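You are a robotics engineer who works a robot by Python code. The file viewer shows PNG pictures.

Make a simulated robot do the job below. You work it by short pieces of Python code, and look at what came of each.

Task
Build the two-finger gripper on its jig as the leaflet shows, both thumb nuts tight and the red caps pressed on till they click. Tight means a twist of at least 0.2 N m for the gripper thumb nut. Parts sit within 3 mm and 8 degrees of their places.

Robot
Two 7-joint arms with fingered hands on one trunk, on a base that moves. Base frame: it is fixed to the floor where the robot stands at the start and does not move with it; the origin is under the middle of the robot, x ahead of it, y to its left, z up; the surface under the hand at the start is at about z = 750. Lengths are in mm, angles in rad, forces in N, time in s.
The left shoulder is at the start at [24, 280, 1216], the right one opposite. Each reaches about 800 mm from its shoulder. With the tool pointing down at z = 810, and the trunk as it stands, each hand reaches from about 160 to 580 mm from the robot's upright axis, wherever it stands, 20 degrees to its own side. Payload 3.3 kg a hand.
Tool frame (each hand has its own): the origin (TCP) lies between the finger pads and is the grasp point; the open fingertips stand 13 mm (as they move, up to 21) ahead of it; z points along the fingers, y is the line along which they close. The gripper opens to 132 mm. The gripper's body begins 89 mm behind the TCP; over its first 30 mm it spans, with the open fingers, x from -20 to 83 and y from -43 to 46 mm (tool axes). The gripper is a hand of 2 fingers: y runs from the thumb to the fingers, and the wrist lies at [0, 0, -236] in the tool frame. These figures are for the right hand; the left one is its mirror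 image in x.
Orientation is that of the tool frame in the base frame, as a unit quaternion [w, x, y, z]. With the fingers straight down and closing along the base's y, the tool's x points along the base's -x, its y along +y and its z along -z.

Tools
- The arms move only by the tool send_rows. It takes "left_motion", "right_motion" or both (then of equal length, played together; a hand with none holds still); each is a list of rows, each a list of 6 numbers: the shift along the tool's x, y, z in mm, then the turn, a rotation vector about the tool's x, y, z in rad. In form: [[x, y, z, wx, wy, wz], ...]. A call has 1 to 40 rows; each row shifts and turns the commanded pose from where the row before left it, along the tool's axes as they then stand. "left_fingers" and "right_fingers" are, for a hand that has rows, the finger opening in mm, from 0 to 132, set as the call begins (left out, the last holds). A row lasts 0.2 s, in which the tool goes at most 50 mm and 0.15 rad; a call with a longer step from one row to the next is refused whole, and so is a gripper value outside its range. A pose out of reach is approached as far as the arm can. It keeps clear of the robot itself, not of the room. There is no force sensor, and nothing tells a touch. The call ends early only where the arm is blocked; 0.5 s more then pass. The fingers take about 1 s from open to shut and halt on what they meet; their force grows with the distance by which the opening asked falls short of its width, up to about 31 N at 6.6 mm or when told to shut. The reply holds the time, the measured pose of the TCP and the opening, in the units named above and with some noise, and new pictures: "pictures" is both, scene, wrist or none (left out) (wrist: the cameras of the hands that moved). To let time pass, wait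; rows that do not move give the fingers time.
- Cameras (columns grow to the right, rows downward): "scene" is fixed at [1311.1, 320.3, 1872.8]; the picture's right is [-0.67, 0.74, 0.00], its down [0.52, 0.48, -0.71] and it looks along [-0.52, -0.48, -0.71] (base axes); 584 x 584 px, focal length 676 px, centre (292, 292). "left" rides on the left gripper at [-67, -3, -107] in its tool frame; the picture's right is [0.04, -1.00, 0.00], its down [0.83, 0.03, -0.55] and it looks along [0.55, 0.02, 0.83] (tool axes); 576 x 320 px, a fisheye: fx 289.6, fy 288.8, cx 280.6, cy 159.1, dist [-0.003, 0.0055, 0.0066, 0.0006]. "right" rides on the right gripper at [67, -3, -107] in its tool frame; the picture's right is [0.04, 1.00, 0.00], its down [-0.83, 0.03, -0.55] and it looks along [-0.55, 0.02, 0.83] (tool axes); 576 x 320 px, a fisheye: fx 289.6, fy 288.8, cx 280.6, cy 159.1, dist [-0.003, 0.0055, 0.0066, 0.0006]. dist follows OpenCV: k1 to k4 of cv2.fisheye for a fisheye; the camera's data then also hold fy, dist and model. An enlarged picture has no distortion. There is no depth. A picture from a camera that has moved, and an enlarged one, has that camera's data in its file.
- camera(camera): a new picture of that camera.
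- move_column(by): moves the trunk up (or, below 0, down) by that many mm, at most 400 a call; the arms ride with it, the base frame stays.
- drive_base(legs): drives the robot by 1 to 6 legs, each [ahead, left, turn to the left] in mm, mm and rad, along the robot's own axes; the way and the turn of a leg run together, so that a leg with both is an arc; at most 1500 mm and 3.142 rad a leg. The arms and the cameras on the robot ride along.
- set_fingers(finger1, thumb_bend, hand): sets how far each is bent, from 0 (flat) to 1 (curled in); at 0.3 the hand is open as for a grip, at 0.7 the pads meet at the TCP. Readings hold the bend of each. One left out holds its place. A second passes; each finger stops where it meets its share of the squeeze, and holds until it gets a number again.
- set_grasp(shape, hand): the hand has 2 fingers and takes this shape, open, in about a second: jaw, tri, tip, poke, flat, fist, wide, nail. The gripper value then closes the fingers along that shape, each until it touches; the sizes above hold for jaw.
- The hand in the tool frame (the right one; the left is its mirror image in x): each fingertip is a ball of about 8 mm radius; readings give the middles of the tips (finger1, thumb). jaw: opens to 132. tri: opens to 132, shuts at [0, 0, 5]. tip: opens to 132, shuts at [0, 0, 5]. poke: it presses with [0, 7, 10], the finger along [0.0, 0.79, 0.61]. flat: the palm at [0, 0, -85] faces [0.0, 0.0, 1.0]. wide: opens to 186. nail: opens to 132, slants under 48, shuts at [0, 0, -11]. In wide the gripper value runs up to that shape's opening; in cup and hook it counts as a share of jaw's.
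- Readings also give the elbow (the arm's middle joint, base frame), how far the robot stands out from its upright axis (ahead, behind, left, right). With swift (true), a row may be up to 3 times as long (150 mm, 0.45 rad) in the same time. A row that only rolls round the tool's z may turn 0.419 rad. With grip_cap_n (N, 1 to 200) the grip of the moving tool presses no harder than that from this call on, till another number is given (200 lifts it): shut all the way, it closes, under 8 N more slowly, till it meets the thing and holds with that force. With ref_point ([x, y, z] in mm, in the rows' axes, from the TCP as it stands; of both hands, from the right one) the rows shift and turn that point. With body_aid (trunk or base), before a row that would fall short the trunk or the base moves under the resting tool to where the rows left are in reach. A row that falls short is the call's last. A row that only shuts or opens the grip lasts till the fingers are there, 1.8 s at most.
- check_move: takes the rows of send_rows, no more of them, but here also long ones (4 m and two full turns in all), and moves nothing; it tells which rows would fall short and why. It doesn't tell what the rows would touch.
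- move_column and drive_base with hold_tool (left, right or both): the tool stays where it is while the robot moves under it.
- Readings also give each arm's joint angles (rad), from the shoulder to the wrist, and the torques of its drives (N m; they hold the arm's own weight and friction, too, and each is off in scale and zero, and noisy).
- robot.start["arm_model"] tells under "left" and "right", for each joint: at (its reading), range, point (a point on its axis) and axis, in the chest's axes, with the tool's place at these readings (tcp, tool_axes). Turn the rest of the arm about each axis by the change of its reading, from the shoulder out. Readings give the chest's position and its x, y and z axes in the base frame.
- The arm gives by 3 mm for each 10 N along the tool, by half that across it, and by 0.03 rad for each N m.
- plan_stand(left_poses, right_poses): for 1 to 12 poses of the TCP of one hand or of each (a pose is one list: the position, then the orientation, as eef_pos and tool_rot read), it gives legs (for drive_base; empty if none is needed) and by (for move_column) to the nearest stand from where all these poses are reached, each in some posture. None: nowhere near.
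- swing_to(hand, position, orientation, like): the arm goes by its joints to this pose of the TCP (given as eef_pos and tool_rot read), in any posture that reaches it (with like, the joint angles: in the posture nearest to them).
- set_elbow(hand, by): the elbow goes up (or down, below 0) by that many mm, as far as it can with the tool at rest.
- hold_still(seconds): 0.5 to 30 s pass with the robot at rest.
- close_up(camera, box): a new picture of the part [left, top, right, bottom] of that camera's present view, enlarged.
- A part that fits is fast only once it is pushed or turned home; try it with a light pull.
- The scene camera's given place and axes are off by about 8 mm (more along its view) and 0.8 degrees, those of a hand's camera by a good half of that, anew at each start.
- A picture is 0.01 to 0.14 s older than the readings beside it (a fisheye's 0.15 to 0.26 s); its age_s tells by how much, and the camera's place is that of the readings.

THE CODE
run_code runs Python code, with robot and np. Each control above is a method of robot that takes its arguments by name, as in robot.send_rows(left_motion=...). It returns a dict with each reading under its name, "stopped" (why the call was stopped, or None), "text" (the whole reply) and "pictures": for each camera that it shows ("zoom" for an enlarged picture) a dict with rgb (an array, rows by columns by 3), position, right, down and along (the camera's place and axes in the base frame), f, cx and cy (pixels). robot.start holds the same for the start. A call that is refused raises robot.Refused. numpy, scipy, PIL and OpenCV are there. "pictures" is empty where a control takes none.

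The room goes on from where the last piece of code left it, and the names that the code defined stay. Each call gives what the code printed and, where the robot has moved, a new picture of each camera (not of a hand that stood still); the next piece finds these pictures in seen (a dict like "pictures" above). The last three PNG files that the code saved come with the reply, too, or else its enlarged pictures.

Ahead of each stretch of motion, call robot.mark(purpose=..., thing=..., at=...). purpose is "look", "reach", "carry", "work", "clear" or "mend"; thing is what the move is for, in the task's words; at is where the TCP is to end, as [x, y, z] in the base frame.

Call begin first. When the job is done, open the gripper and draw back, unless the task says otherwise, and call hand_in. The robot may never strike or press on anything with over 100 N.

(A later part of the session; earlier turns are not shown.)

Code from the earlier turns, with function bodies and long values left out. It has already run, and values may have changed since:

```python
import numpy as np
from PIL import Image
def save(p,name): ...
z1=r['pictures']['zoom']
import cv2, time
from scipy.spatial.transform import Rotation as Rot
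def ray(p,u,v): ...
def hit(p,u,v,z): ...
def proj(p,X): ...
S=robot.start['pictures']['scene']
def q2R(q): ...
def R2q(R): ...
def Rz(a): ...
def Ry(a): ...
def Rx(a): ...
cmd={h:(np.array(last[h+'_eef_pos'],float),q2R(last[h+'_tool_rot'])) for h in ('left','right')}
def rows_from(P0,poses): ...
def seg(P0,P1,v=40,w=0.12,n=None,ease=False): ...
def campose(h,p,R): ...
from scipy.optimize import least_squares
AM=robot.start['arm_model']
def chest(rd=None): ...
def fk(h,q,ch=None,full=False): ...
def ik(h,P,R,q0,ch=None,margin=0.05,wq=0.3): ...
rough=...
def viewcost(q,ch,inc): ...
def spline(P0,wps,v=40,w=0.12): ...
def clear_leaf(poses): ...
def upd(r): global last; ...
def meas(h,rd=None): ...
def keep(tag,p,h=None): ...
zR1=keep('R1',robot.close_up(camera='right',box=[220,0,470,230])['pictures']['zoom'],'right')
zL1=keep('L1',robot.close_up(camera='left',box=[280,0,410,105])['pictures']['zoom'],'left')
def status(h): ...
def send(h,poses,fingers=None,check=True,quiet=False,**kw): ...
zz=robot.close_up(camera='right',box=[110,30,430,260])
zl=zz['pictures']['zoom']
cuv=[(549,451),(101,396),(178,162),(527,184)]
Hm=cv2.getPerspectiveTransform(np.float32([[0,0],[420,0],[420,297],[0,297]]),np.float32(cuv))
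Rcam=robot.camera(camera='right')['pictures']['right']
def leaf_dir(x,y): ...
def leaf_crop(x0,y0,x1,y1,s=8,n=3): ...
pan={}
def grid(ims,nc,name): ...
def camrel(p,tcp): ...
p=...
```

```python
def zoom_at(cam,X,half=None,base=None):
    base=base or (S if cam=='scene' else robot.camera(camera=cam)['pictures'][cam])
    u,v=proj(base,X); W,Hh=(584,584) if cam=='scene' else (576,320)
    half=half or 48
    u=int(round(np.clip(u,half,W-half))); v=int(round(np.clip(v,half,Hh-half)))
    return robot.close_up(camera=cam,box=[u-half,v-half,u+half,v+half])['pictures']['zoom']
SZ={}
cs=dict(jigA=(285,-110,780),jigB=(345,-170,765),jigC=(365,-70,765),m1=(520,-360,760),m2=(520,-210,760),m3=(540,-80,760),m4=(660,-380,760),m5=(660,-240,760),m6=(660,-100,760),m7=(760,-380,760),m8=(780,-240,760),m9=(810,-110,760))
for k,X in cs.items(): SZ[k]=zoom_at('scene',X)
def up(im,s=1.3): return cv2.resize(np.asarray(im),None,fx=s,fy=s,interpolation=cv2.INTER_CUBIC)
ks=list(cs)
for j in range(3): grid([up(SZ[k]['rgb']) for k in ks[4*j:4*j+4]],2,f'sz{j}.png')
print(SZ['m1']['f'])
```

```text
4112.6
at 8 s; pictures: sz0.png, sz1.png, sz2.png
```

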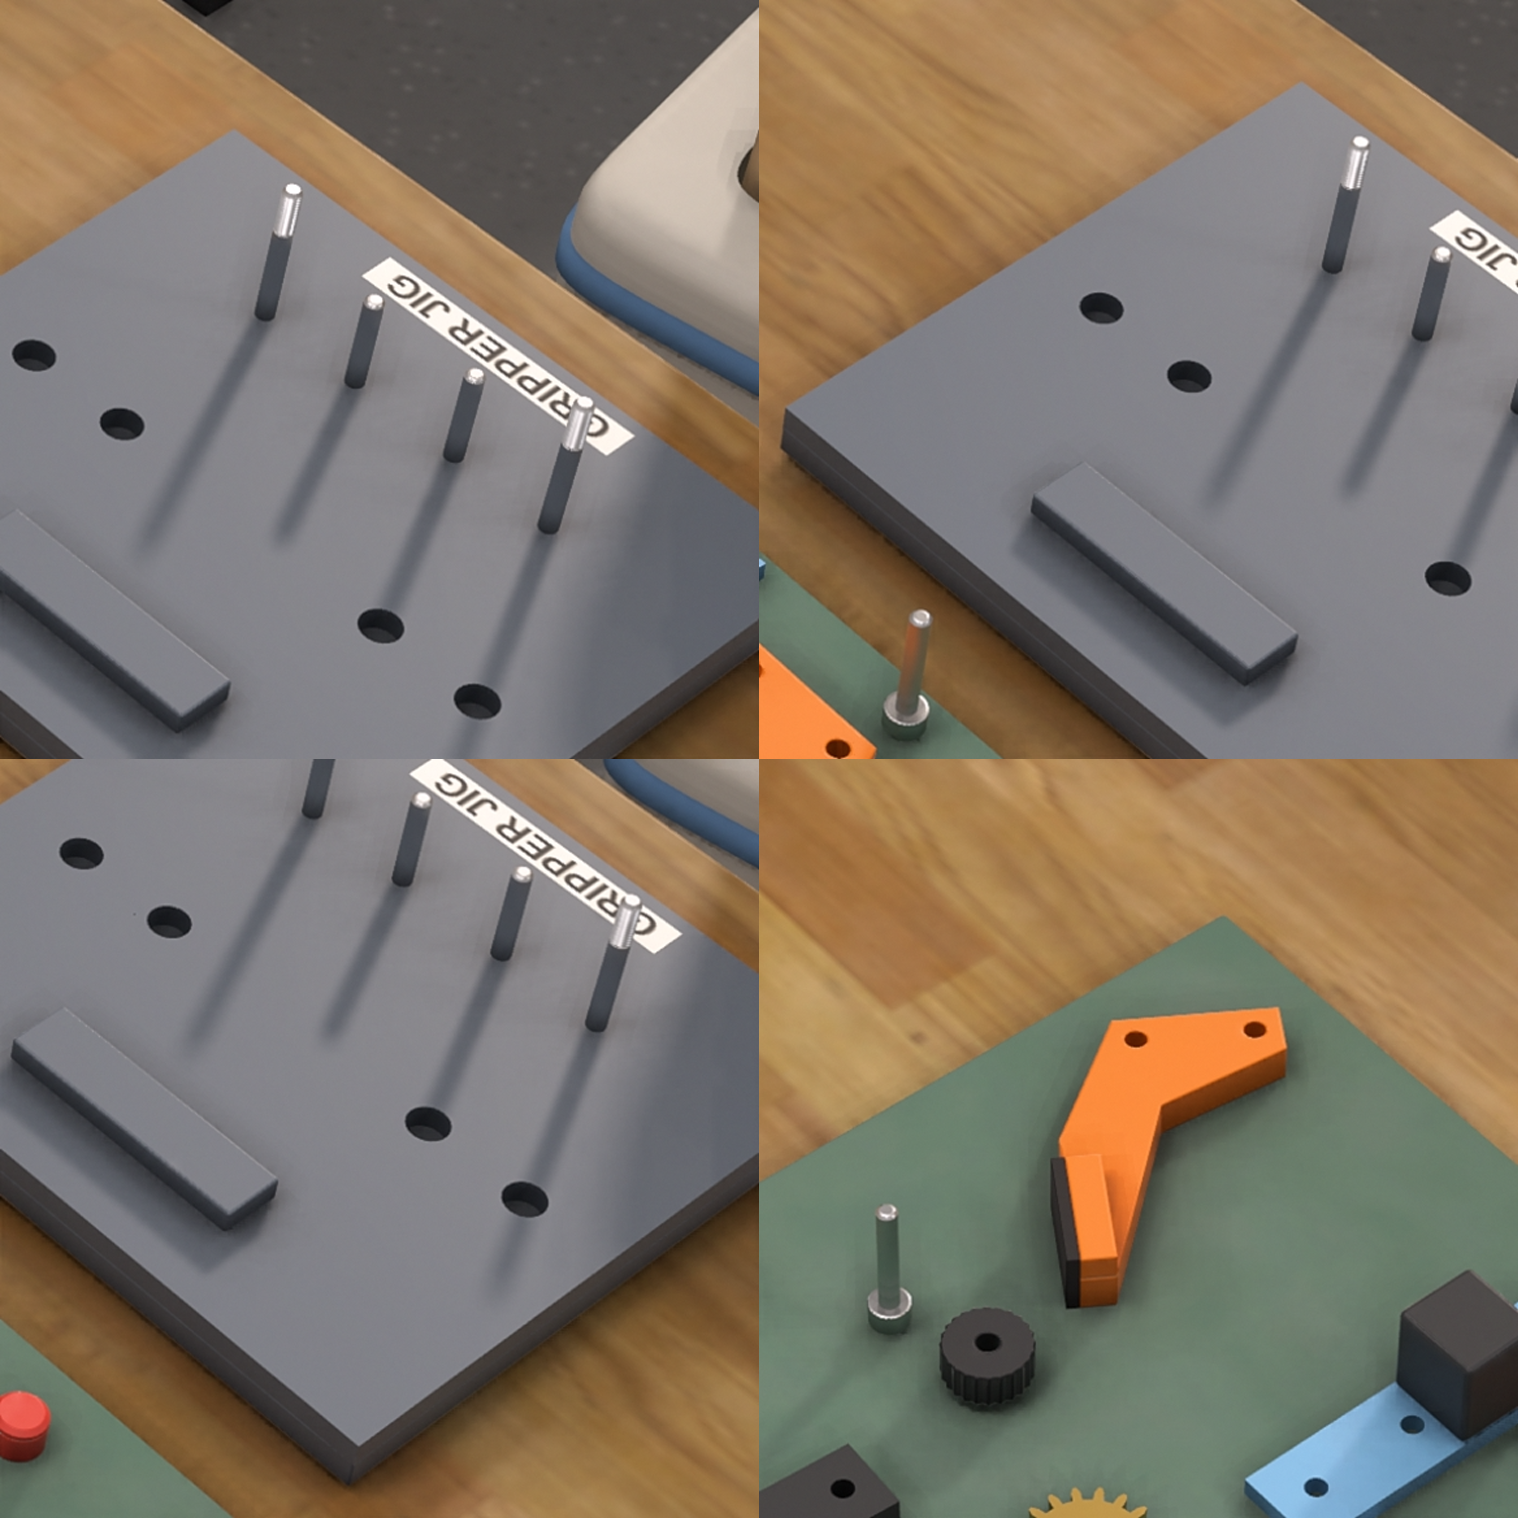

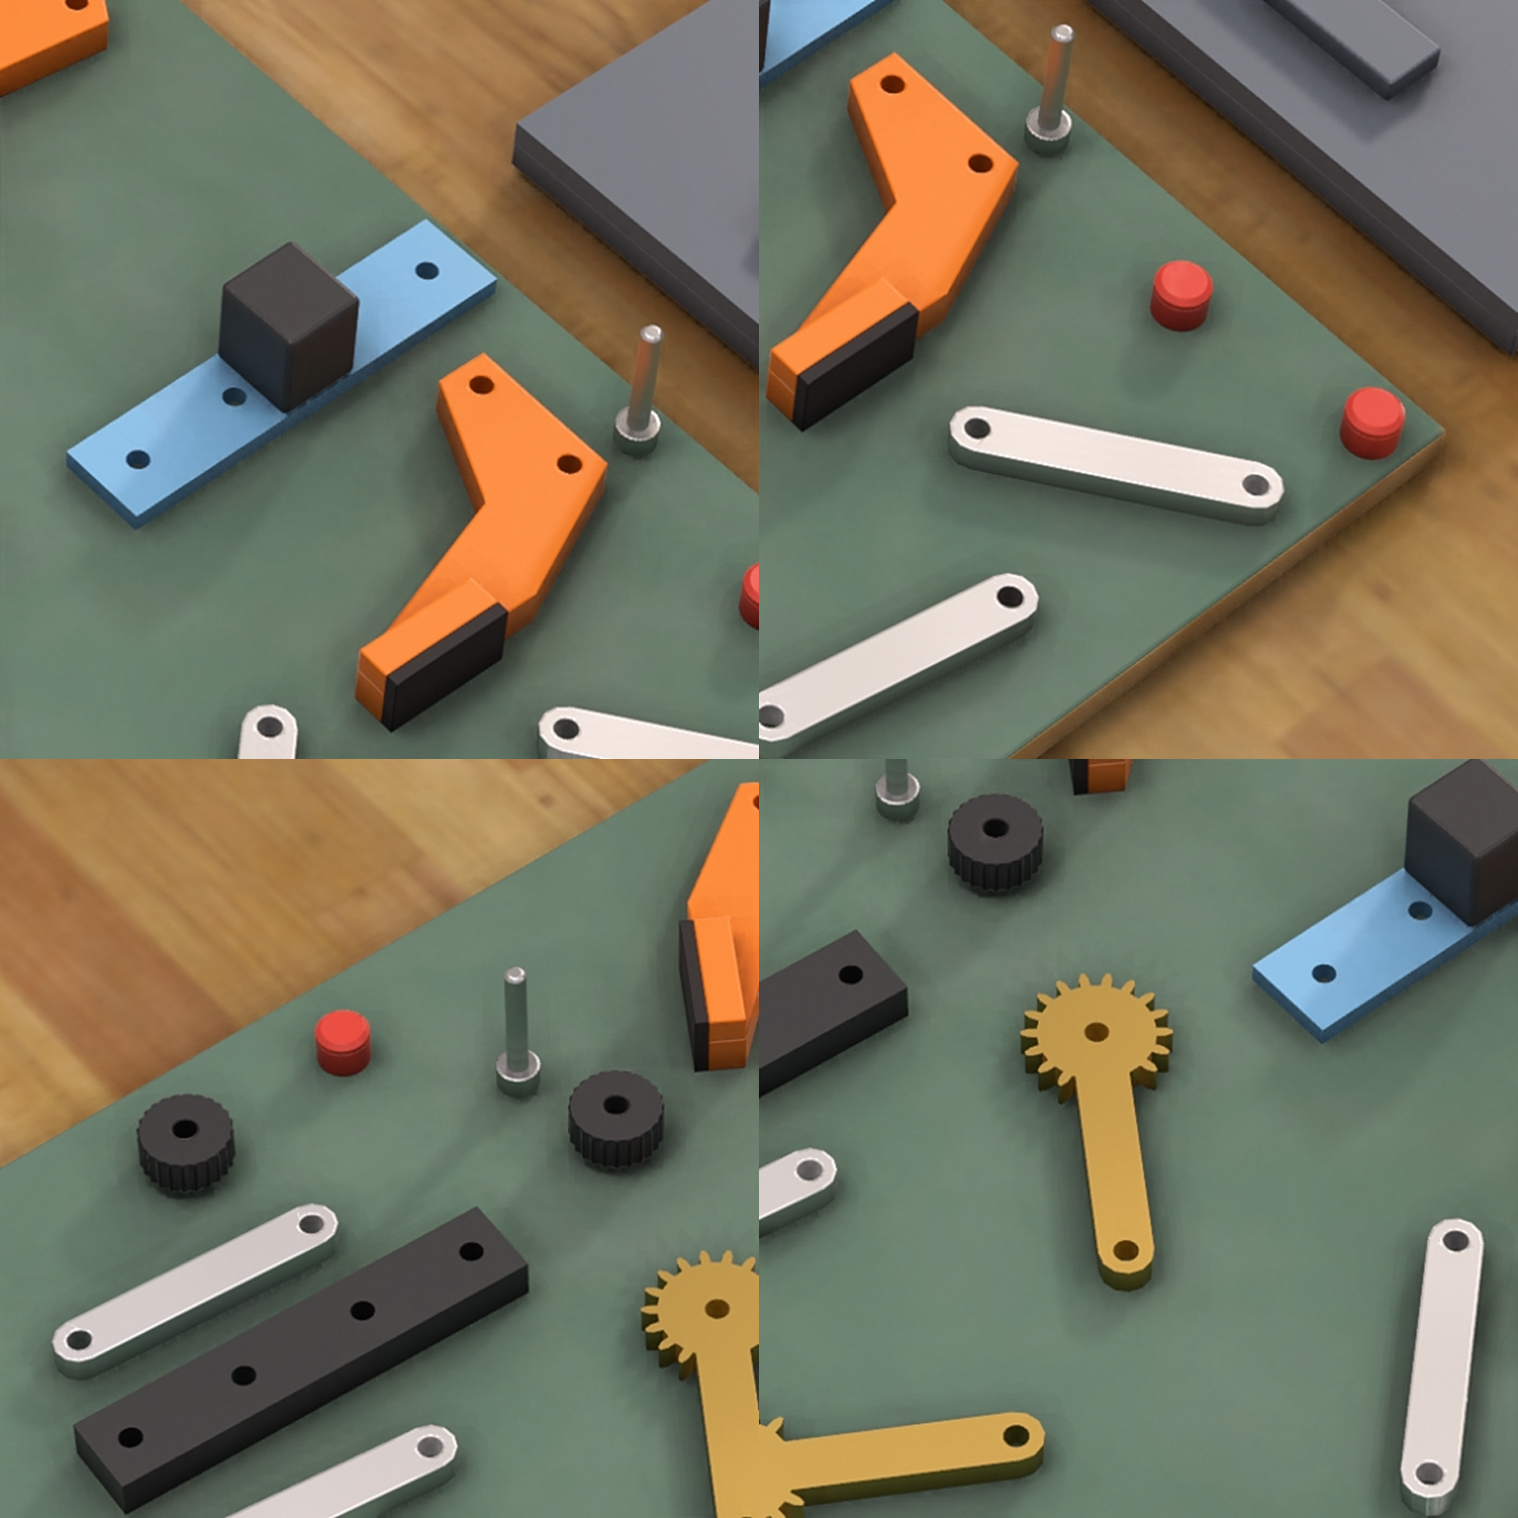

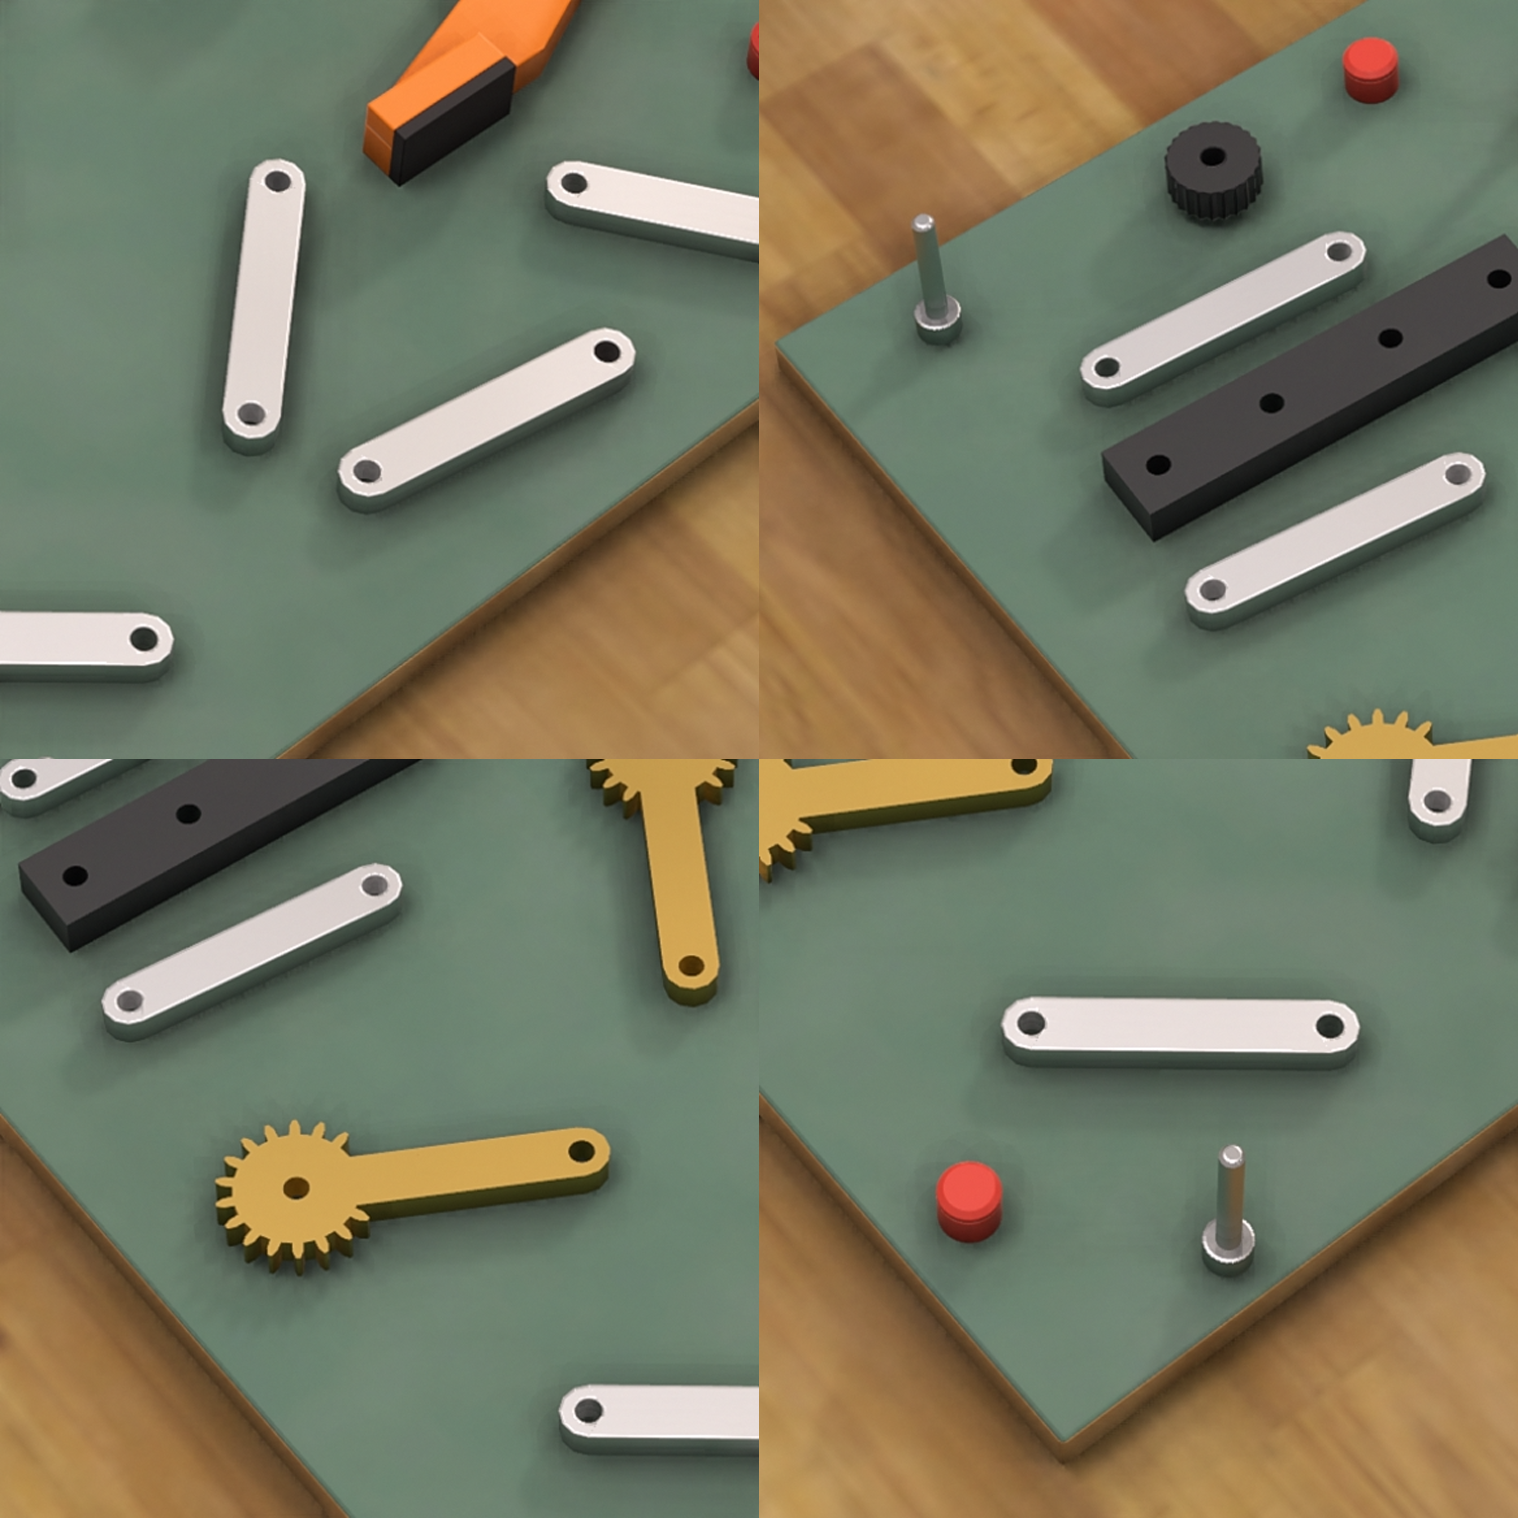

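```python
from scipy.ndimage import map_coordinates, gaussian_filter
def g2(j,x,y):
    k=ks[4*j+(2 if y>=759 else 0)+(1 if x>=759 else 0)]
    return SZ[k],((x%759)+.5)/1.3-.5,((y%759)+.5)/1.3-.5
init={ 'sk1':(0,1101,308,767,6.3),'sk2':(0,1189,376,767,6.3),'sk3':(0,380,626,767,6.3),'sk4':(0,477,701,767,6.3),
'fA1':(0,1135,1039,768,3.3),'fA2':(0,1254,1029,768,3.3),'nB':(1,616,1104,770,3.3),'nA':(1,185,1128,770,3.3),
'bl1':(1,427,270,760,3.3),'bl3':(1,234,396,760,3.3),'bl4':(1,138,459,760,3.3),'fB2':(1,481,385,768,3.3),'fB1':(1,569,464,768,3.3),
'l5a':(1,977,428,763,3.3),'l5b':(1,1255,484,763,3.3),'l1a':(1,311,1223,763,3.3),'l1b':(1,79,1339,763,3.3),
'bk1':(1,471,1251,768,3.3),'bk2':(1,362,1310,768,3.3),'bk3':(1,244,1375,768,3.3),'bk4':(1,130,1437,768,3.3),
'gA1':(1,1097,1032,763,3.3),'gA2':(1,1126,1250,763,3.3),'l3a':(2,278,181,763,3.3),'l3b':(2,251,413,763,3.3),'l4a':(2,607,351,763,3.3),'l4b':(2,367,471,763,3.3),
'l2a':(2,374,885,763,3.3),'l2b':(2,130,1000,763,3.3),'gB1':(2,296,1188,763,3.3),'gB2':(2,581,1151,763,3.3),'l6a':(2,1330,1026,763,3.3),'l6b':(2,1031,1023,763,3.3)}
def sample(p,X,gray=False):
    uv=proj(p,X); im=np.asarray(p['rgb']).astype(np.float32)
    out=np.stack([map_coordinates(im[...,c],[uv[...,1],uv[...,0]],order=1,mode='nearest') for c in range(3)],-1)
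    return out.mean(-1) if gray else out
def ortho(p,C,half,s=8,ex=None,ey=None):
    ex=np.array([0,-1.,0]) if ex is None else ex; ey=np.array([-1.,0,0]) if ey is None else ey
    hx,hy=(half,half) if np.isscalar(half) else half
    a,b=np.meshgrid(np.arange(-hx,hx,1/s),np.arange(-hy,hy,1/s))
    return sample(p,np.asarray(C)+a[...,None]*ex+b[...,None]*ey).clip(0,255).astype(np.uint8)
def inview(p,X,m=8):
    uv=proj(p,X); H,W=p['rgb'].shape[:2]
    return (np.asarray(X)-p['position'])@p['along']>0 and m<uv[0]<W-m and m<uv[1]<H-m
def circ(p,C,r,search=3.,n=np.array([0,0,1.]),sign=1,fixr=False,band=0.9):
    """find a dark circle (sign=1) of radius about r on the plane through C; returns centre, radius, rms, inlier share"""
    C=np.asarray(C,float); ex=np.cross(n,[1,0,0.]) if abs(n[0])<.9 else np.cross(n,[0,1.,0]); ex/=np.linalg.norm(ex); ey=np.cross(n,ex)
    s=10; half=r+search+2.5
    a,b=np.meshgrid(np.arange(-half,half,1/s),np.arange(-half,half,1/s))
    im=sample(p,C+a[...,None]*ex+b[...,None]*ey,True); im=np.log(gaussian_filter(im,1.0)+25)*sign
    rr=np.hypot(a,b); ko=((rr>r+.15)&(rr<r+1.2)).astype(np.float32); ki=((rr<r-.15)&(rr>r-1.2)).astype(np.float32)
    k=ko/ko.sum()-ki/ki.sum()
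    from scipy.signal import fftconvolve
    sc=fftconvolve(im-im.mean(),k[::-1,::-1],'same'); sc[rr>search]=-9
    iy,ix=np.unravel_index(sc.argmax(),sc.shape); c=np.array([a[iy,ix],b[iy,ix]]); R_=r
    th=np.linspace(0,2*np.pi,72,endpoint=False); U=np.stack([np.cos(th),np.sin(th)],1)
    lin=gaussian_filter(sample(p,C+a[...,None]*ex+b[...,None]*ey,True),1.0)*sign
    for it in range(3):
        rs=np.arange(R_-band,R_+band,0.02)
        Q=c+U[:,None,:]*rs[None,:,None]
        v=map_coordinates(lin,[(Q[...,1]+half)*s,(Q[...,0]+half)*s],order=3,mode='nearest')
        g=np.gradient(v,axis=1); j=g.argmax(1); E=c+U*rs[j][:,None]
        f=lambda x: np.hypot(*(E-x[:2]).T)-(r if fixr else x[2])
        o=least_squares(f,[c[0],c[1],R_],loss='cauchy',f_scale=0.08); c=o.x[:2]; R_=r if fixr else o.x[2]
    inl=np.abs(o.fun)<0.2
    return C+c[0]*ex+c[1]*ey,R_,float(np.sqrt(np.mean(o.fun[inl]**2))) if inl.any() else 9,inl.mean()
LM={};RAD={};OBS=[]
for k,(j,x,y,z,r_) in init.items():
    p,u,v=g2(j,x,y); C,R_,rms,fr=circ(p,hit(p,u,v,z),r_,search=1.5)
    LM[k]=C;RAD[k]=r_; d=C-p['position']; d/=np.linalg.norm(d)
    OBS.append(dict(lm=k,view='S',dir=np.array([d@p['right'],d@p['down'],d@p['along']]),w=1.))
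    print(k,C,round(R_,2),round(rms,2),round(fr,2))
# full-resolution tiles from both hand cameras at this pose
def tiles(h,pts,half=48):
    base=robot.camera(camera=h)['pictures'][h]; out=[]; todo=[np.asarray(X) for X in pts if inview(base,X,3)]
    while todo:
        z=zoom_at(h,todo[0],half,base); z['hand']=h; z['tcp']=meas(h); out.append(z)
        todo=[X for X in todo[1:] if not inview(z,X,70)]
    return out
VIEWS={}
VIEWS['R2']=tiles('right',list(LM.values())); VIEWS['L2']=tiles('left',list(LM.values())+[[275,-105,780]])
print({k:len(v) for k,v in VIEWS.items()})
grid([z['rgb'] for z in VIEWS['R2']+VIEWS['L2']][:6],3,'t.png')
```

```text
sk1 [ 331.46 -193.43  767.  ] 6.25 0.06 1.0
sk2 [ 336.99 -159.34  767.  ] 6.26 0.06 0.96
sk3 [352.58 -63.52 767.  ] 6.29 0.07 1.0
sk4 [358.14 -29.44 767.  ] 6.28 0.06 1.0
fA1 [ 498.29 -382.06  768.  ] 3.26 0.07 0.99
fA2 [ 472.24 -359.29  768.  ] 3.24 0.06 0.97
nB [ 613.02 -334.3   770.  ] 3.39 0.07 0.88
nA [ 698.21 -414.82  770.  ] 3.34 0.07 0.99
bl1 [ 479.73 -224.56  760.  ] 3.2 0.05 1.0
bl3 [ 550.79 -235.09  760.  ] 3.25 0.05 1.0
bl4 [ 585.12 -240.15  760.  ] 3.25 0.06 1.0
fB2 [ 508.11 -184.46  768.  ] 3.28 0.06 1.0
fB1 [ 514.18 -150.36  768.  ] 3.25 0.06 0.99
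l5a [ 581.06 -100.38  763.  ] 3.24 0.06 1.0
l5b [547.65 -37.57 763.  ] 3.29 0.05 1.0
l1a [ 694.77 -370.16  763.  ] 3.25 0.06 1.0
l1b [ 763.97 -387.4   763.  ] 3.23 0.07 1.0
bk1 [ 675.52 -328.94  768.  ] 3.22 0.05 1.0
bk2 [ 709.33 -336.18  768.  ] 3.22 0.05 1.0
bk3 [ 745.57 -343.91  768.  ] 3.22 0.05 1.0
bk4 [ 779.37 -351.13  768.  ] 3.23 0.06 1.0
gA1 [ 642.96 -270.2   763.  ] 3.24 0.06 1.0
gA2 [ 690.78 -217.09  763.  ] 3.25 0.05 1.0
l3a [ 631.65 -156.79  763.  ] 3.27 0.06 1.0
l3b [ 690.84 -116.83  763.  ] 3.3 0.05 1.0
l4a [616.95 -63.13 763.  ] 3.24 0.05 1.0
l4b [684.6  -85.37 763.  ] 3.3 0.05 1.0
l2a [ 726.85 -294.63  763.  ] 3.3 0.06 1.0
l2b [ 795.01 -315.16  763.  ] 3.29 0.06 1.0
gB1 [ 806.7  -244.13  763.  ] 3.25 0.04 1.0
gB2 [ 751.33 -199.5   763.  ] 3.24 0.06 1.0
l6a [757.22 -95.28 763.  ] 3.28 0.04 1.0
l6b [ 804.49 -148.41  763.  ] 3.27 0.04 1.0
{'R2': 4, 'L2': 4}
at 8 s; pictures: t.png
```

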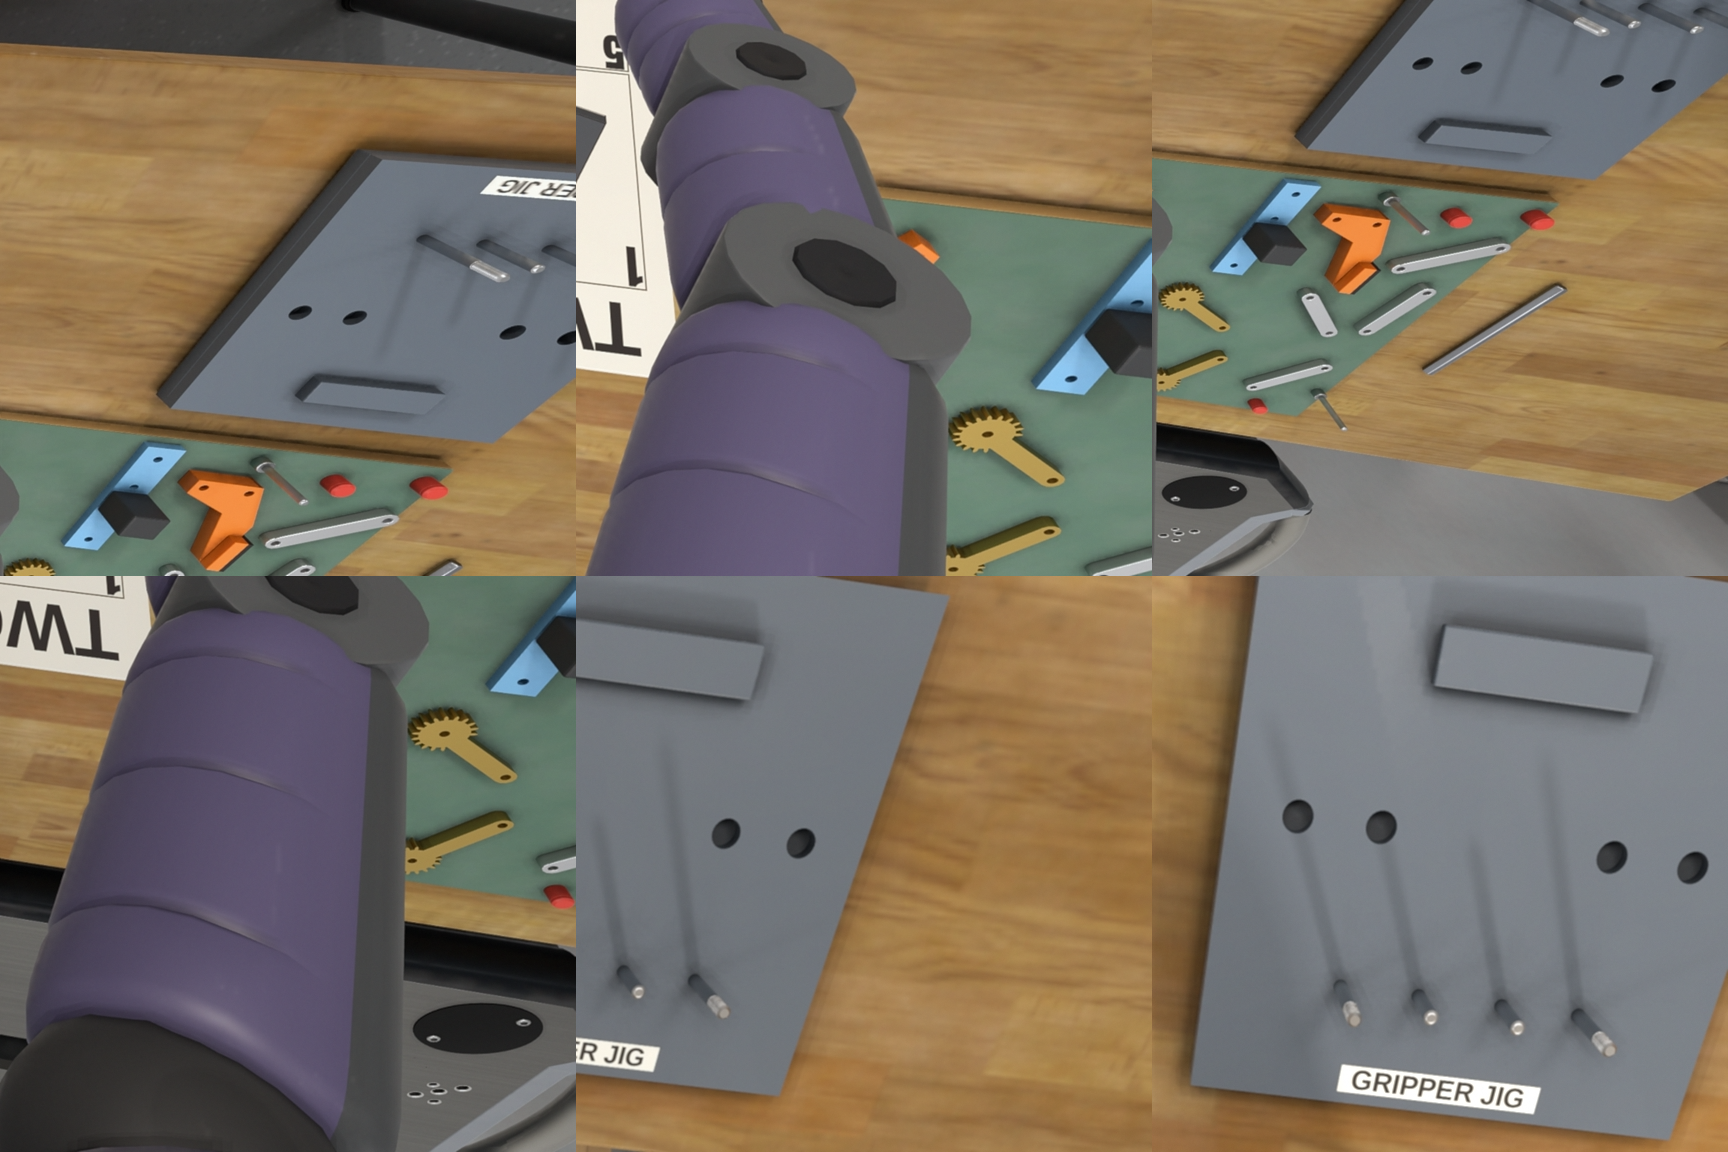

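```python
zR1['hand']='right'; zL1['hand']='left'
VIEWS['R1']=[zR1]; VIEWS['L1']=[zL1]
def axes(p): return np.array([p['right'],p['down'],p['along']]).T
CAL={'scene':np.zeros(6),'left':np.zeros(6),'right':np.zeros(6)}
DV={}   # per-view pose corrections (world)
def corr(p,view=None,cal=None,dv=None):
    c=dict(p); x=(CAL if cal is None else cal)[p.get('hand','scene')]; A=axes(p)
    pos=p['position']+A@x[:3]; A=A@cv2.Rodrigues(x[3:]*1e-3)[0]
    d=(DV if dv is None else dv).get(view)
    if d is not None: pos=pos+d[:3]; A=cv2.Rodrigues(d[3:]*1e-3)[0]@A
    c['position']=pos; c['right'],c['down'],c['along']=A.T
    return c
def coarse(pics,view,rng_=22):
    best=None; th=np.linspace(0,2*np.pi,12,endpoint=False); U=np.stack([np.cos(th),np.sin(th),0*th],1)
    dx,dy=np.meshgrid(np.arange(-rng_,rng_,.7),np.arange(-rng_,rng_,.7)); D=np.stack([dx,dy,0*dx],-1); sc=np.zeros(dx.shape)
    for k,C in LM.items():
        p=pick(pics,view,C)
        if p is None: continue
        r=RAD[k]; o=np.log(sample(p,C+D[:,:,None]+U*(r+1.5),True)+25); i=np.log(sample(p,C+D[:,:,None]+U*(r*.5),True)+25)
        sc+=np.clip(np.sort(o,-1)[...,2]-i.mean(-1),0,.5)
    j=np.unravel_index(sc.argmax(),sc.shape); return D[j],sc.max()
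def pick(pics,view,X,m=15):
    b=None;bd=1e9
    for p in pics:
        c=corr(p,view)
        if inview(c,X,m):
            d=np.linalg.norm(proj(c,X)-288)
            if d<bd:b,bd=c,d
    return b
def observe(view,names=None,search=2.5,off=0,verbose=True):
    global OBS
    OBS=[o for o in OBS if o['view']!=view]; got=[]
    for k in (names or LM):
        C=LM[k]+off; p=pick(VIEWS[view],view,C)
        if p is None: continue
        C2,R_,rms,fr=circ(p,C,RAD[k],search=search)
        if fr>0.7 and abs(R_-RAD[k])<0.35:
            d=C2-p['position']; OBS.append(dict(lm=k,view=view,dir=axes(p).T@d/np.linalg.norm(d),w=1.)); got.append(k)
    if verbose: print(view,len(got),got)
VIEWS['S']=[dict(S)]
for k in RAD: RAD[k]=6.27 if k.startswith('sk') else 3.26
for v in('R1','R2','L1','L2'):
    off,s_=coarse(VIEWS[v],v); print(v,off,s_); observe(v,off=off,search=4)
def BA(fixS=False,sp=(0.3,0.4),verbose=True,loose=()):
    names=sorted({o['lm'] for o in OBS}); views=sorted({o['view'] for o in OBS}-{'S'})
    idx={k:18+3*i for i,k in enumerate(names)}; n0=18+3*len(names); vi={v:n0+6*i for i,v in enumerate(views)}
    x0=np.r_[CAL['scene'],CAL['left'],CAL['right'],np.concatenate([LM[k] for k in names]),np.concatenate([DV.get(v,np.zeros(6)) for v in views])]
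    byv={}
    for o in OBS: byv.setdefault(o['view'],[]).append(o)
    pre={v:(np.array([[idx[o['lm']]+j for j in range(3)] for o in os]),np.array([o['dir'] for o in os])) for v,os in byv.items()}
    z0={k:LM[k][2] for k in names}
    groups=[[k for k in names if k.startswith(g)] for g in('sk','f','n','bl','bk','g','l')]
    def f(x,detail=False):
        cal={'scene':x[:6],'left':x[6:12],'right':x[12:18]}; dv={v:x[i:i+6] for v,i in vi.items()}
        res=[];det={}
        for v,(I,Dd) in pre.items():
            c=corr(VIEWS[v][0],v,cal,dv); d=(x[I]-c['position'])@axes(c); L=np.linalg.norm(d,axis=1)[:,None]
            e=d-Dd*L; det[v]=e; res.append((e/(0.05+L*0.00005)).ravel())
        if detail: return det
        res+= [x[:3]/10,x[3:6]/14,x[6:9]/4,x[9:12]/8,x[12:15]/4,x[15:18]/8]
        for v,i in vi.items():
            m=6 if v in loose else 1
            res+=[x[i:i+3]/sp[0]/m,x[i+3:i+6]/sp[1]/m]
        for g in groups:
            if len(g)>1:
                zz_=np.array([x[idx[k]+2] for k in g]); res.append((zz_-zz_.mean())/0.05)
        res.append(np.array([x[idx[k]+2]-z0[k] for k in names])/100)
        return np.concatenate(res)
    s=least_squares(f,x0,loss='soft_l1',max_nfev=60); x=s.x
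    CAL.update({'scene':x[:6],'left':x[6:12],'right':x[12:18]})
    for k in names: LM[k]=x[idx[k]:idx[k]+3]
    for v,i in vi.items(): DV[v]=x[i:i+6]
    if verbose:
        print('CAL',CAL)
        for v,e in f(x,True).items(): print(v,len(e),'rms',round(float(np.sqrt((e**2).sum(1).mean())),3),'max',round(float(np.linalg.norm(e,axis=1).max()),2),DV.get(v))
        print('z',{g[0]:round(float(np.mean([LM[k][2] for k in g])),2) for g in groups if g})
    return s
s=BA(loose=('R1','L1'))
for v in('R1','R2','L1','L2'): observe(v,search=1.5)
s=BA(loose=('R1','L1'))
```

```text
R1 [15.8 21.4  0. ] 4.832746982574463
R1 8 ['sk1', 'sk2', 'sk3', 'sk4', 'fA1', 'fA2', 'bl1', 'fB2']
R2 [12.3 -5.2  0. ] 1.0107421875
R2 2 ['sk2', 'sk4']
L1 [ 20.7 -18.5   0. ] 1.0044050216674805
L1 2 ['sk2', 'sk4']
L2 [ 19.3 -18.5   0. ] 1.0064043998718262
L2 2 ['sk2', 'sk4']
CAL {'scene': array([-7.77, -0.88, -6.79, -8.84, -7.85, -3.61]), 'left': array([ -5.68,   2.39,  -0.2 ,  -5.42,  -4.48, -12.74]), 'right': array([-3.73, -1.24,  0.44, -0.33, -8.83, -8.66])}
S 33 rms 0.019 max 0.05 None
R1 8 rms 0.044 max 0.06 [ -0.19 -22.67  -0.2   -0.06  -0.08   0.32]
R2 2 rms 0.037 max 0.04 [ 0.01  0.03 -0.01 -0.02  0.   -0.01]
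L1 2 rms 0.034 max 0.04 [-0.52 -0.25  0.58 -0.4   0.67  0.95]
L2 2 rms 0.005 max 0.01 [ 0.01  0.03 -0.01  0.03 -0.01 -0.02]
z {'sk1': 754.57, 'fA1': 759.2, 'nA': 770.0, 'bl1': 752.97, 'bk1': 768.0, 'gA1': 763.0, 'l1a': 763.01}
R1 6 ['sk1', 'sk2', 'sk3', 'sk4', 'fA1', 'fA2']
R2 2 ['sk2', 'sk4']
L1 2 ['sk2', 'sk4']
L2 2 ['sk2', 'sk4']
CAL {'scene': array([-6.74, -1.44, -7.16, -9.24, -8.5 , -3.13]), 'left': array([ -5.35,   2.35,   0.1 ,  -5.85,  -4.78, -13.37]), 'right': array([-4.22, -0.99,  0.57,  0.97, -8.74, -9.14])}
S 33 rms 0.013 max 0.04 None
R1 6 rms 0.043 max 0.06 [ -0.04 -22.    -0.34  -0.63  -0.03   0.51]
R2 2 rms 0.034 max 0.03 [ 0.    0.03 -0.   -0.    0.   -0.01]
L1 2 rms 0.034 max 0.04 [-0.52 -0.26  0.57 -0.4   0.67  0.95]
L2 2 rms 0.005 max 0.01 [ 0.    0.03 -0.01  0.03 -0.01 -0.02]
z {'sk1': 753.84, 'fA1': 758.84, 'nA': 770.01, 'bl1': 752.99, 'bk1': 768.0, 'gA1': 763.0, 'l1a': 763.02}
at 8 s; pictures: none, as the robot has not moved
```

```python
for k in CAL: CAL[k]=np.zeros(6)
DV.clear(); OBS=[o for o in OBS if o['view']=='S']
def fromS(k,z):
    o=[o for o in OBS if o['view']=='S' and o['lm']==k][0]; c=corr(VIEWS['S'][0]); d=axes(c)@o['dir']; return c['position']+d*(z-c['position'][2])/d[2]
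for k in init: LM[k]=fromS(k,init[k][3])
ims=[]
for p in (z1,zR1,VIEWS['R2'][2],VIEWS['L2'][1]):
    im=ortho(p,[550,-220,764],(280,340),s=1.2).copy()
    for k,C in LM.items(): cv2.circle(im,(int((-(C[1]+220)+280)*1.2),int((-(C[0]-550)+340)*1.2)),4,(255,0,0),1)
    ims.append(im)
grid(ims,2,'t.png')
```

```text
at 8 s; pictures: t.png
```

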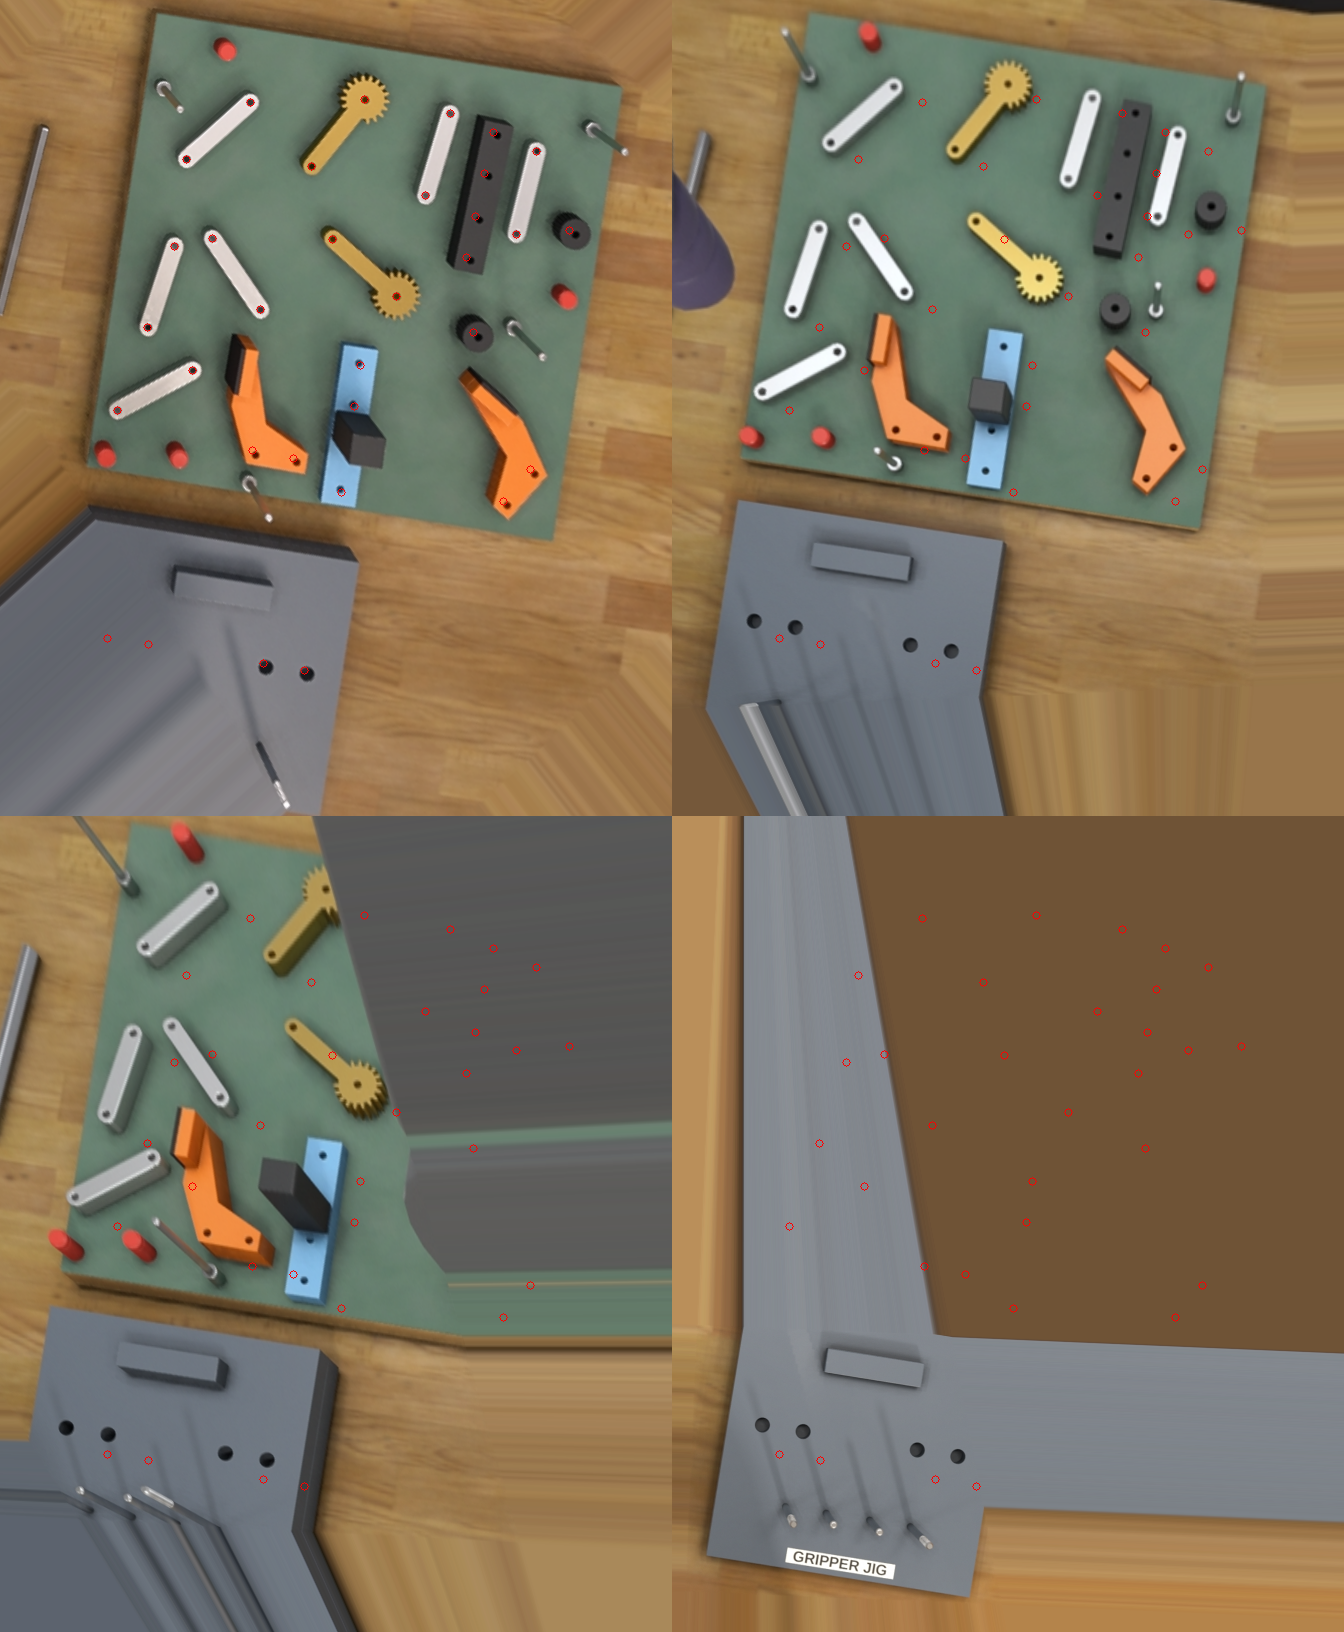

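```python
observe('R1',off=np.array([15,23,0.]),search=7)
observe('R2',off=np.array([22,33,0.]),search=8)
observe('L1',off=np.array([24,15,0.]),search=6)
observe('L2',off=np.array([24,15,0.]),search=6)
s=BA(loose=('R1','L1'))
for v in('R1','R2','L1','L2'): observe(v,search=1.5)
s=BA(loose=('R1','L1'))
```

```text
R1 8 ['sk1', 'sk2', 'sk3', 'sk4', 'fA1', 'fA2', 'bl1', 'fB2']
R2 6 ['sk1', 'sk2', 'sk3', 'sk4', 'bl1', 'gA1']
L1 4 ['sk1', 'sk2', 'sk3', 'sk4']
L2 6 ['sk1', 'sk2', 'sk3', 'sk4', 'fA1', 'fA2']
CAL {'scene': array([ 1.21,  9.56, -0.88, -4.78, -1.16, -0.14]), 'left': array([ 0.35,  2.68,  1.16, -3.21,  4.65,  0.32]), 'right': array([ -0.1 ,   1.77,   0.11,  -3.71, -11.97,  -1.33])}
S 33 rms 0.017 max 0.05 None
R1 8 rms 0.044 max 0.06 [ 0.69 -0.54  1.33  1.06 -0.14  0.1 ]
R2 6 rms 0.046 max 0.08 [-0.01  0.01 -0.03 -0.04  0.   -0.01]
L1 4 rms 0.033 max 0.04 [-0.52 -0.28  0.59 -0.46  0.66  0.94]
L2 6 rms 0.019 max 0.03 [-0.    0.01 -0.01  0.   -0.01 -0.02]
z {'sk1': 769.24, 'fA1': 773.2, 'nA': 770.0, 'bl1': 767.17, 'bk1': 768.0, 'gA1': 769.32, 'l1a': 763.01}
R1 8 ['sk1', 'sk2', 'sk3', 'sk4', 'fA1', 'fA2', 'bl1', 'fB2']
R2 6 ['sk1', 'sk2', 'sk3', 'sk4', 'bl1', 'gA1']
L1 4 ['sk1', 'sk2', 'sk3', 'sk4']
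L2 5 ['sk1', 'sk2', 'sk3', 'sk4', 'fA2']
CAL {'scene': array([ 1.32, 10.09, -0.72, -4.48, -1.11, -0.52]), 'left': array([ 0.49,  2.6 ,  1.09, -3.72,  4.4 , -0.03]), 'right': array([  0.02,   1.75,   0.17,  -3.51, -11.86,  -1.39])}
S 33 rms 0.017 max 0.05 None
R1 8 rms 0.043 max 0.06 [ 0.66 -0.51  1.34  0.93 -0.12  0.19]
R2 6 rms 0.045 max 0.08 [-0.01  0.01 -0.03 -0.04 -0.   -0.01]
L1 4 rms 0.033 max 0.04 [-0.51 -0.28  0.59 -0.46  0.66  0.93]
L2 5 rms 0.018 max 0.03 [ 0.    0.01 -0.01  0.   -0.01 -0.02]
z {'sk1': 769.22, 'fA1': 773.12, 'nA': 770.01, 'bl1': 767.1, 'bk1': 768.0, 'gA1': 769.19, 'l1a': 763.02}
at 8 s; pictures: none, as the robot has not moved
```

```python
zg={'sk':769.2,'f':773.1,'n':775,'bl':767,'bk':773,'g':769.2,'l':769.2}
for k in init:
    z=[v for g,v in zg.items() if k.startswith(g)][0]; LM[k]=fromS(k,z)
z1c=corr(z1)
PT={k:hit(z1c,*uv,768) for k,uv in rough.items()}
for k in PT: print(k,PT[k])
jc=(LM['sk2']+LM['sk3'])/2; jy=LM['sk4']-LM['sk1']; jy/=np.linalg.norm(jy); jx=np.cross(jy,[0,0,1.]); print(jc,jx,jy)
for n,(a,b) in dict(s1=(-64.5,-53),s4=(-64.5,53),p1=(0,-83),p4=(0,83)).items(): PT[n]=jc+a*jx+b*jy+[0,0,25]
def chest_at(x,y,th,H):
    R=Rz(th); return np.array([x,y,0])+R@[8,-2,0]+[0,0,H], R@Ry(1.4)
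# fast batch IK: position + tool down (yaw free), damped least squares with limits
def mk(h):
    m=AM[h]; A=np.array(m['axis'],float); A/=np.linalg.norm(A,axis=1)[:,None]
    return A,np.array(m['point'],float),np.array(m['at']),np.array(m['tcp']),np.array(m['tool_axes']).T,np.array(m['range'])
MK={h:mk(h) for h in AM}
def bfk(h,Q):
    A,P,at,tcp,TA,rg=MK[h]; N=len(Q); R=np.tile(np.eye(3),(N,1,1)); t=np.zeros((N,3)); ax=[];pt=[]
    for i in range(7):
        ax.append(R@A[i]); pt.append(R@P[i]+t)
        Ri=Rot.from_rotvec((Q[:,i]-at[i])[:,None]*A[i]).as_matrix()
        t=np.einsum('nij,nj->ni',R,P[i]-Ri@P[i])+t; R=R@Ri
    return R@tcp+t,R@TA,np.stack(ax,1),np.stack(pt,1)
def bik(h,T,Z,Q,margin=.08,it=60):
    rg=MK[h][5]; lo,hi=rg[:,0]+margin,rg[:,1]-margin; Q=np.clip(Q,lo,hi)
    for k in range(it):
        p,R,ax,pt=bfk(h,Q); z=R[:,:,2]
        e=np.concatenate([(T-p)/300,Z-z],1)
        J=np.concatenate([np.cross(ax,p[:,None]-pt)/300,np.cross(ax,z[:,None])],2).transpose(0,2,1)
        for rep in range(2):
            dq=np.einsum('nji,nj->ni',J,np.linalg.solve(J@J.transpose(0,2,1)+2e-3*np.eye(6),e[...,None])[...,0])
            blk=((Q<=lo+1e-6)&(dq<0))|((Q>=hi-1e-6)&(dq>0))
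            if rep==0: J=J*(~blk)[:,None,:]
        dq*=np.minimum(1,.3/np.maximum(np.abs(dq).max(1),1e-9))[:,None]
        Q=np.clip(Q+dq,lo,hi)
    p,R,ax,pt=bfk(h,Q)
    return Q,np.linalg.norm(p-T,axis=1)+200*np.linalg.norm(R[:,:,2]-Z,axis=1)
# reach map in the chest frame for the right arm
xs=np.arange(-300,651,50); ys=np.arange(-900,301,50)
seeds=np.array([[2.1,.6,-2,1.6,-1.3,.4,0],[.8,2.2,-1.1,1.5,-1.2,.3,0],[1.4,1.3,-1.5,1.5,-1.2,.3,0],[1,.3,-.3,1.5,0,0,0],[0,1.3,-.6,1.5,-1.2,.3,0]])
for dz in(-500,-440,-380,-320,-260):
    G=np.array([[x,y,dz] for x in xs for y in ys],float); E=np.full(len(G),1e9)
    for sd in seeds:
        Q,e=bik('right',G,np.tile([0,0,-1.],(len(G),1)),np.tile(sd,(len(G),1)),margin=.03); E=np.minimum(E,e)
    print('dz',dz); M=(E<2).reshape(len(xs),len(ys))
    for i in range(len(xs))[::-1]: print('%5d '%xs[i]+''.join('#' if m else '.' for m in M[i,::-1]))
```

```text
pinA [ 800.99 -413.04  768.  ]
pinB [ 638.06 -347.51  768.  ]
pinC [ 508.29 -132.46  768.  ]
pinD [832.61 -61.62 768.  ]
capA [ 659.3  -393.15  768.  ]
capB [528.03 -75.36 768.  ]
capC [529.26 -15.96 768.  ]
capD [ 862.32 -114.11  768.  ]
nutA [ 712.34 -400.82  768.  ]
nutB [ 627.96 -320.37  768.  ]
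blue [ 557.12 -213.12  768.  ]
black [ 744.65 -323.51  768.  ]
gearA [ 681.4  -232.36  768.  ]
gearB [ 799.13 -208.53  768.  ]
fingA [ 540.27 -349.21  768.  ]
fingB [ 556.42 -135.94  768.  ]
l1 [ 747.48 -360.09  768.  ]
l2 [ 778.17 -288.46  768.  ]
l3 [ 680.76 -121.88  768.  ]
l4 [669.85 -60.52 768.  ]
l5 [584.   -55.05 768.  ]
l6 [ 797.3  -107.79  768.  ]
[365.77 -98.2  769.2 ] [ 0.99 -0.16  0.  ] [0.16 0.99 0.  ]
dz -500
  650 .........................
  600 .........................
  550 .........................
  500 ..........####...........
  450 .......##########........
  400 ......############.......
  350 ......#############......
  300 .....###############.....
  250 .....################....
  200 .....################....
  150 ....##################...
  100 ....##################...
   50 ....##################...
    0 ....##################...
  -50 ....##################...
 -100 ....##################...
 -150 ....#################....
 -200 .....################....
 -250 .....################....
 -300 ......##############.....
dz -440
  650 .........................
  600 .........................
  550 .........................
  500 ........########.........
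  450 .......###########.......
  400 ......#############......
  350 ......##############.....
  300 .....################....
  250 .....################....
  200 .....#################...
  150 ....##################...
  100 ....#..####...########...
   50 ....#...##....#########..
    0 ....##..##....#########..
  -50 ....##..##....#########..
 -100 ....##...#.#.#########...
 -150 .....##....###########...
 -200 .....###...###########...
 -250 .....####..##########....
 -300 ......####..#########....
dz -380
  650 .........................
  600 .........................
  550 ..........####...........
  500 .......##########........
  450 .......###########.......
  400 ......#############......
  350 ......###############....
  300 .....################....
  250 .....#################...
  200 ......################...
  150 ......####.....########..
  100 .......##......########..
   50 ................#######..
    0 ................#######..
  -50 ...............########..
 -100 ...............########..
 -150 ..............########...
 -200 ..............########...
 -250 ...............#######...
 -300 .................#.#.....
dz -320
  650 .........................
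  600 .........................
  550 .........................
  500 .......#########.........
  450 .......###########.......
  400 ......#############......
  350 ......##############.....
  300 .....#################...
  250 .....#################...
  200 ......####....########...
  150 ......###......########..
  100 ................#######..
   50 ................#######..
    0 ................#######..
  -50 ................#######..
 -100 ................#######..
 -150 ...............########..
 -200 .................#####...
 -250 ..................###....
 -300 ...................##....
dz -260
  650 .........................
  600 .........................
  550 .........................
  500 ........########.........
  450 .......###########.......
  400 ......##############.....
  350 ......###############....
  300 .....#################...
  250 .....#################...
  200 ......###......########..
  150 ......##........#######..
  100 .......#........#######..
   50 .................######..
    0 .................######..
  -50 .................######..
 -100 ................#######..
 -150 ................#######..
 -200 .................#####...
 -250 ..................####...
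 -300 ...................##....
at 8 s; pictures: none, as the robot has not moved
```

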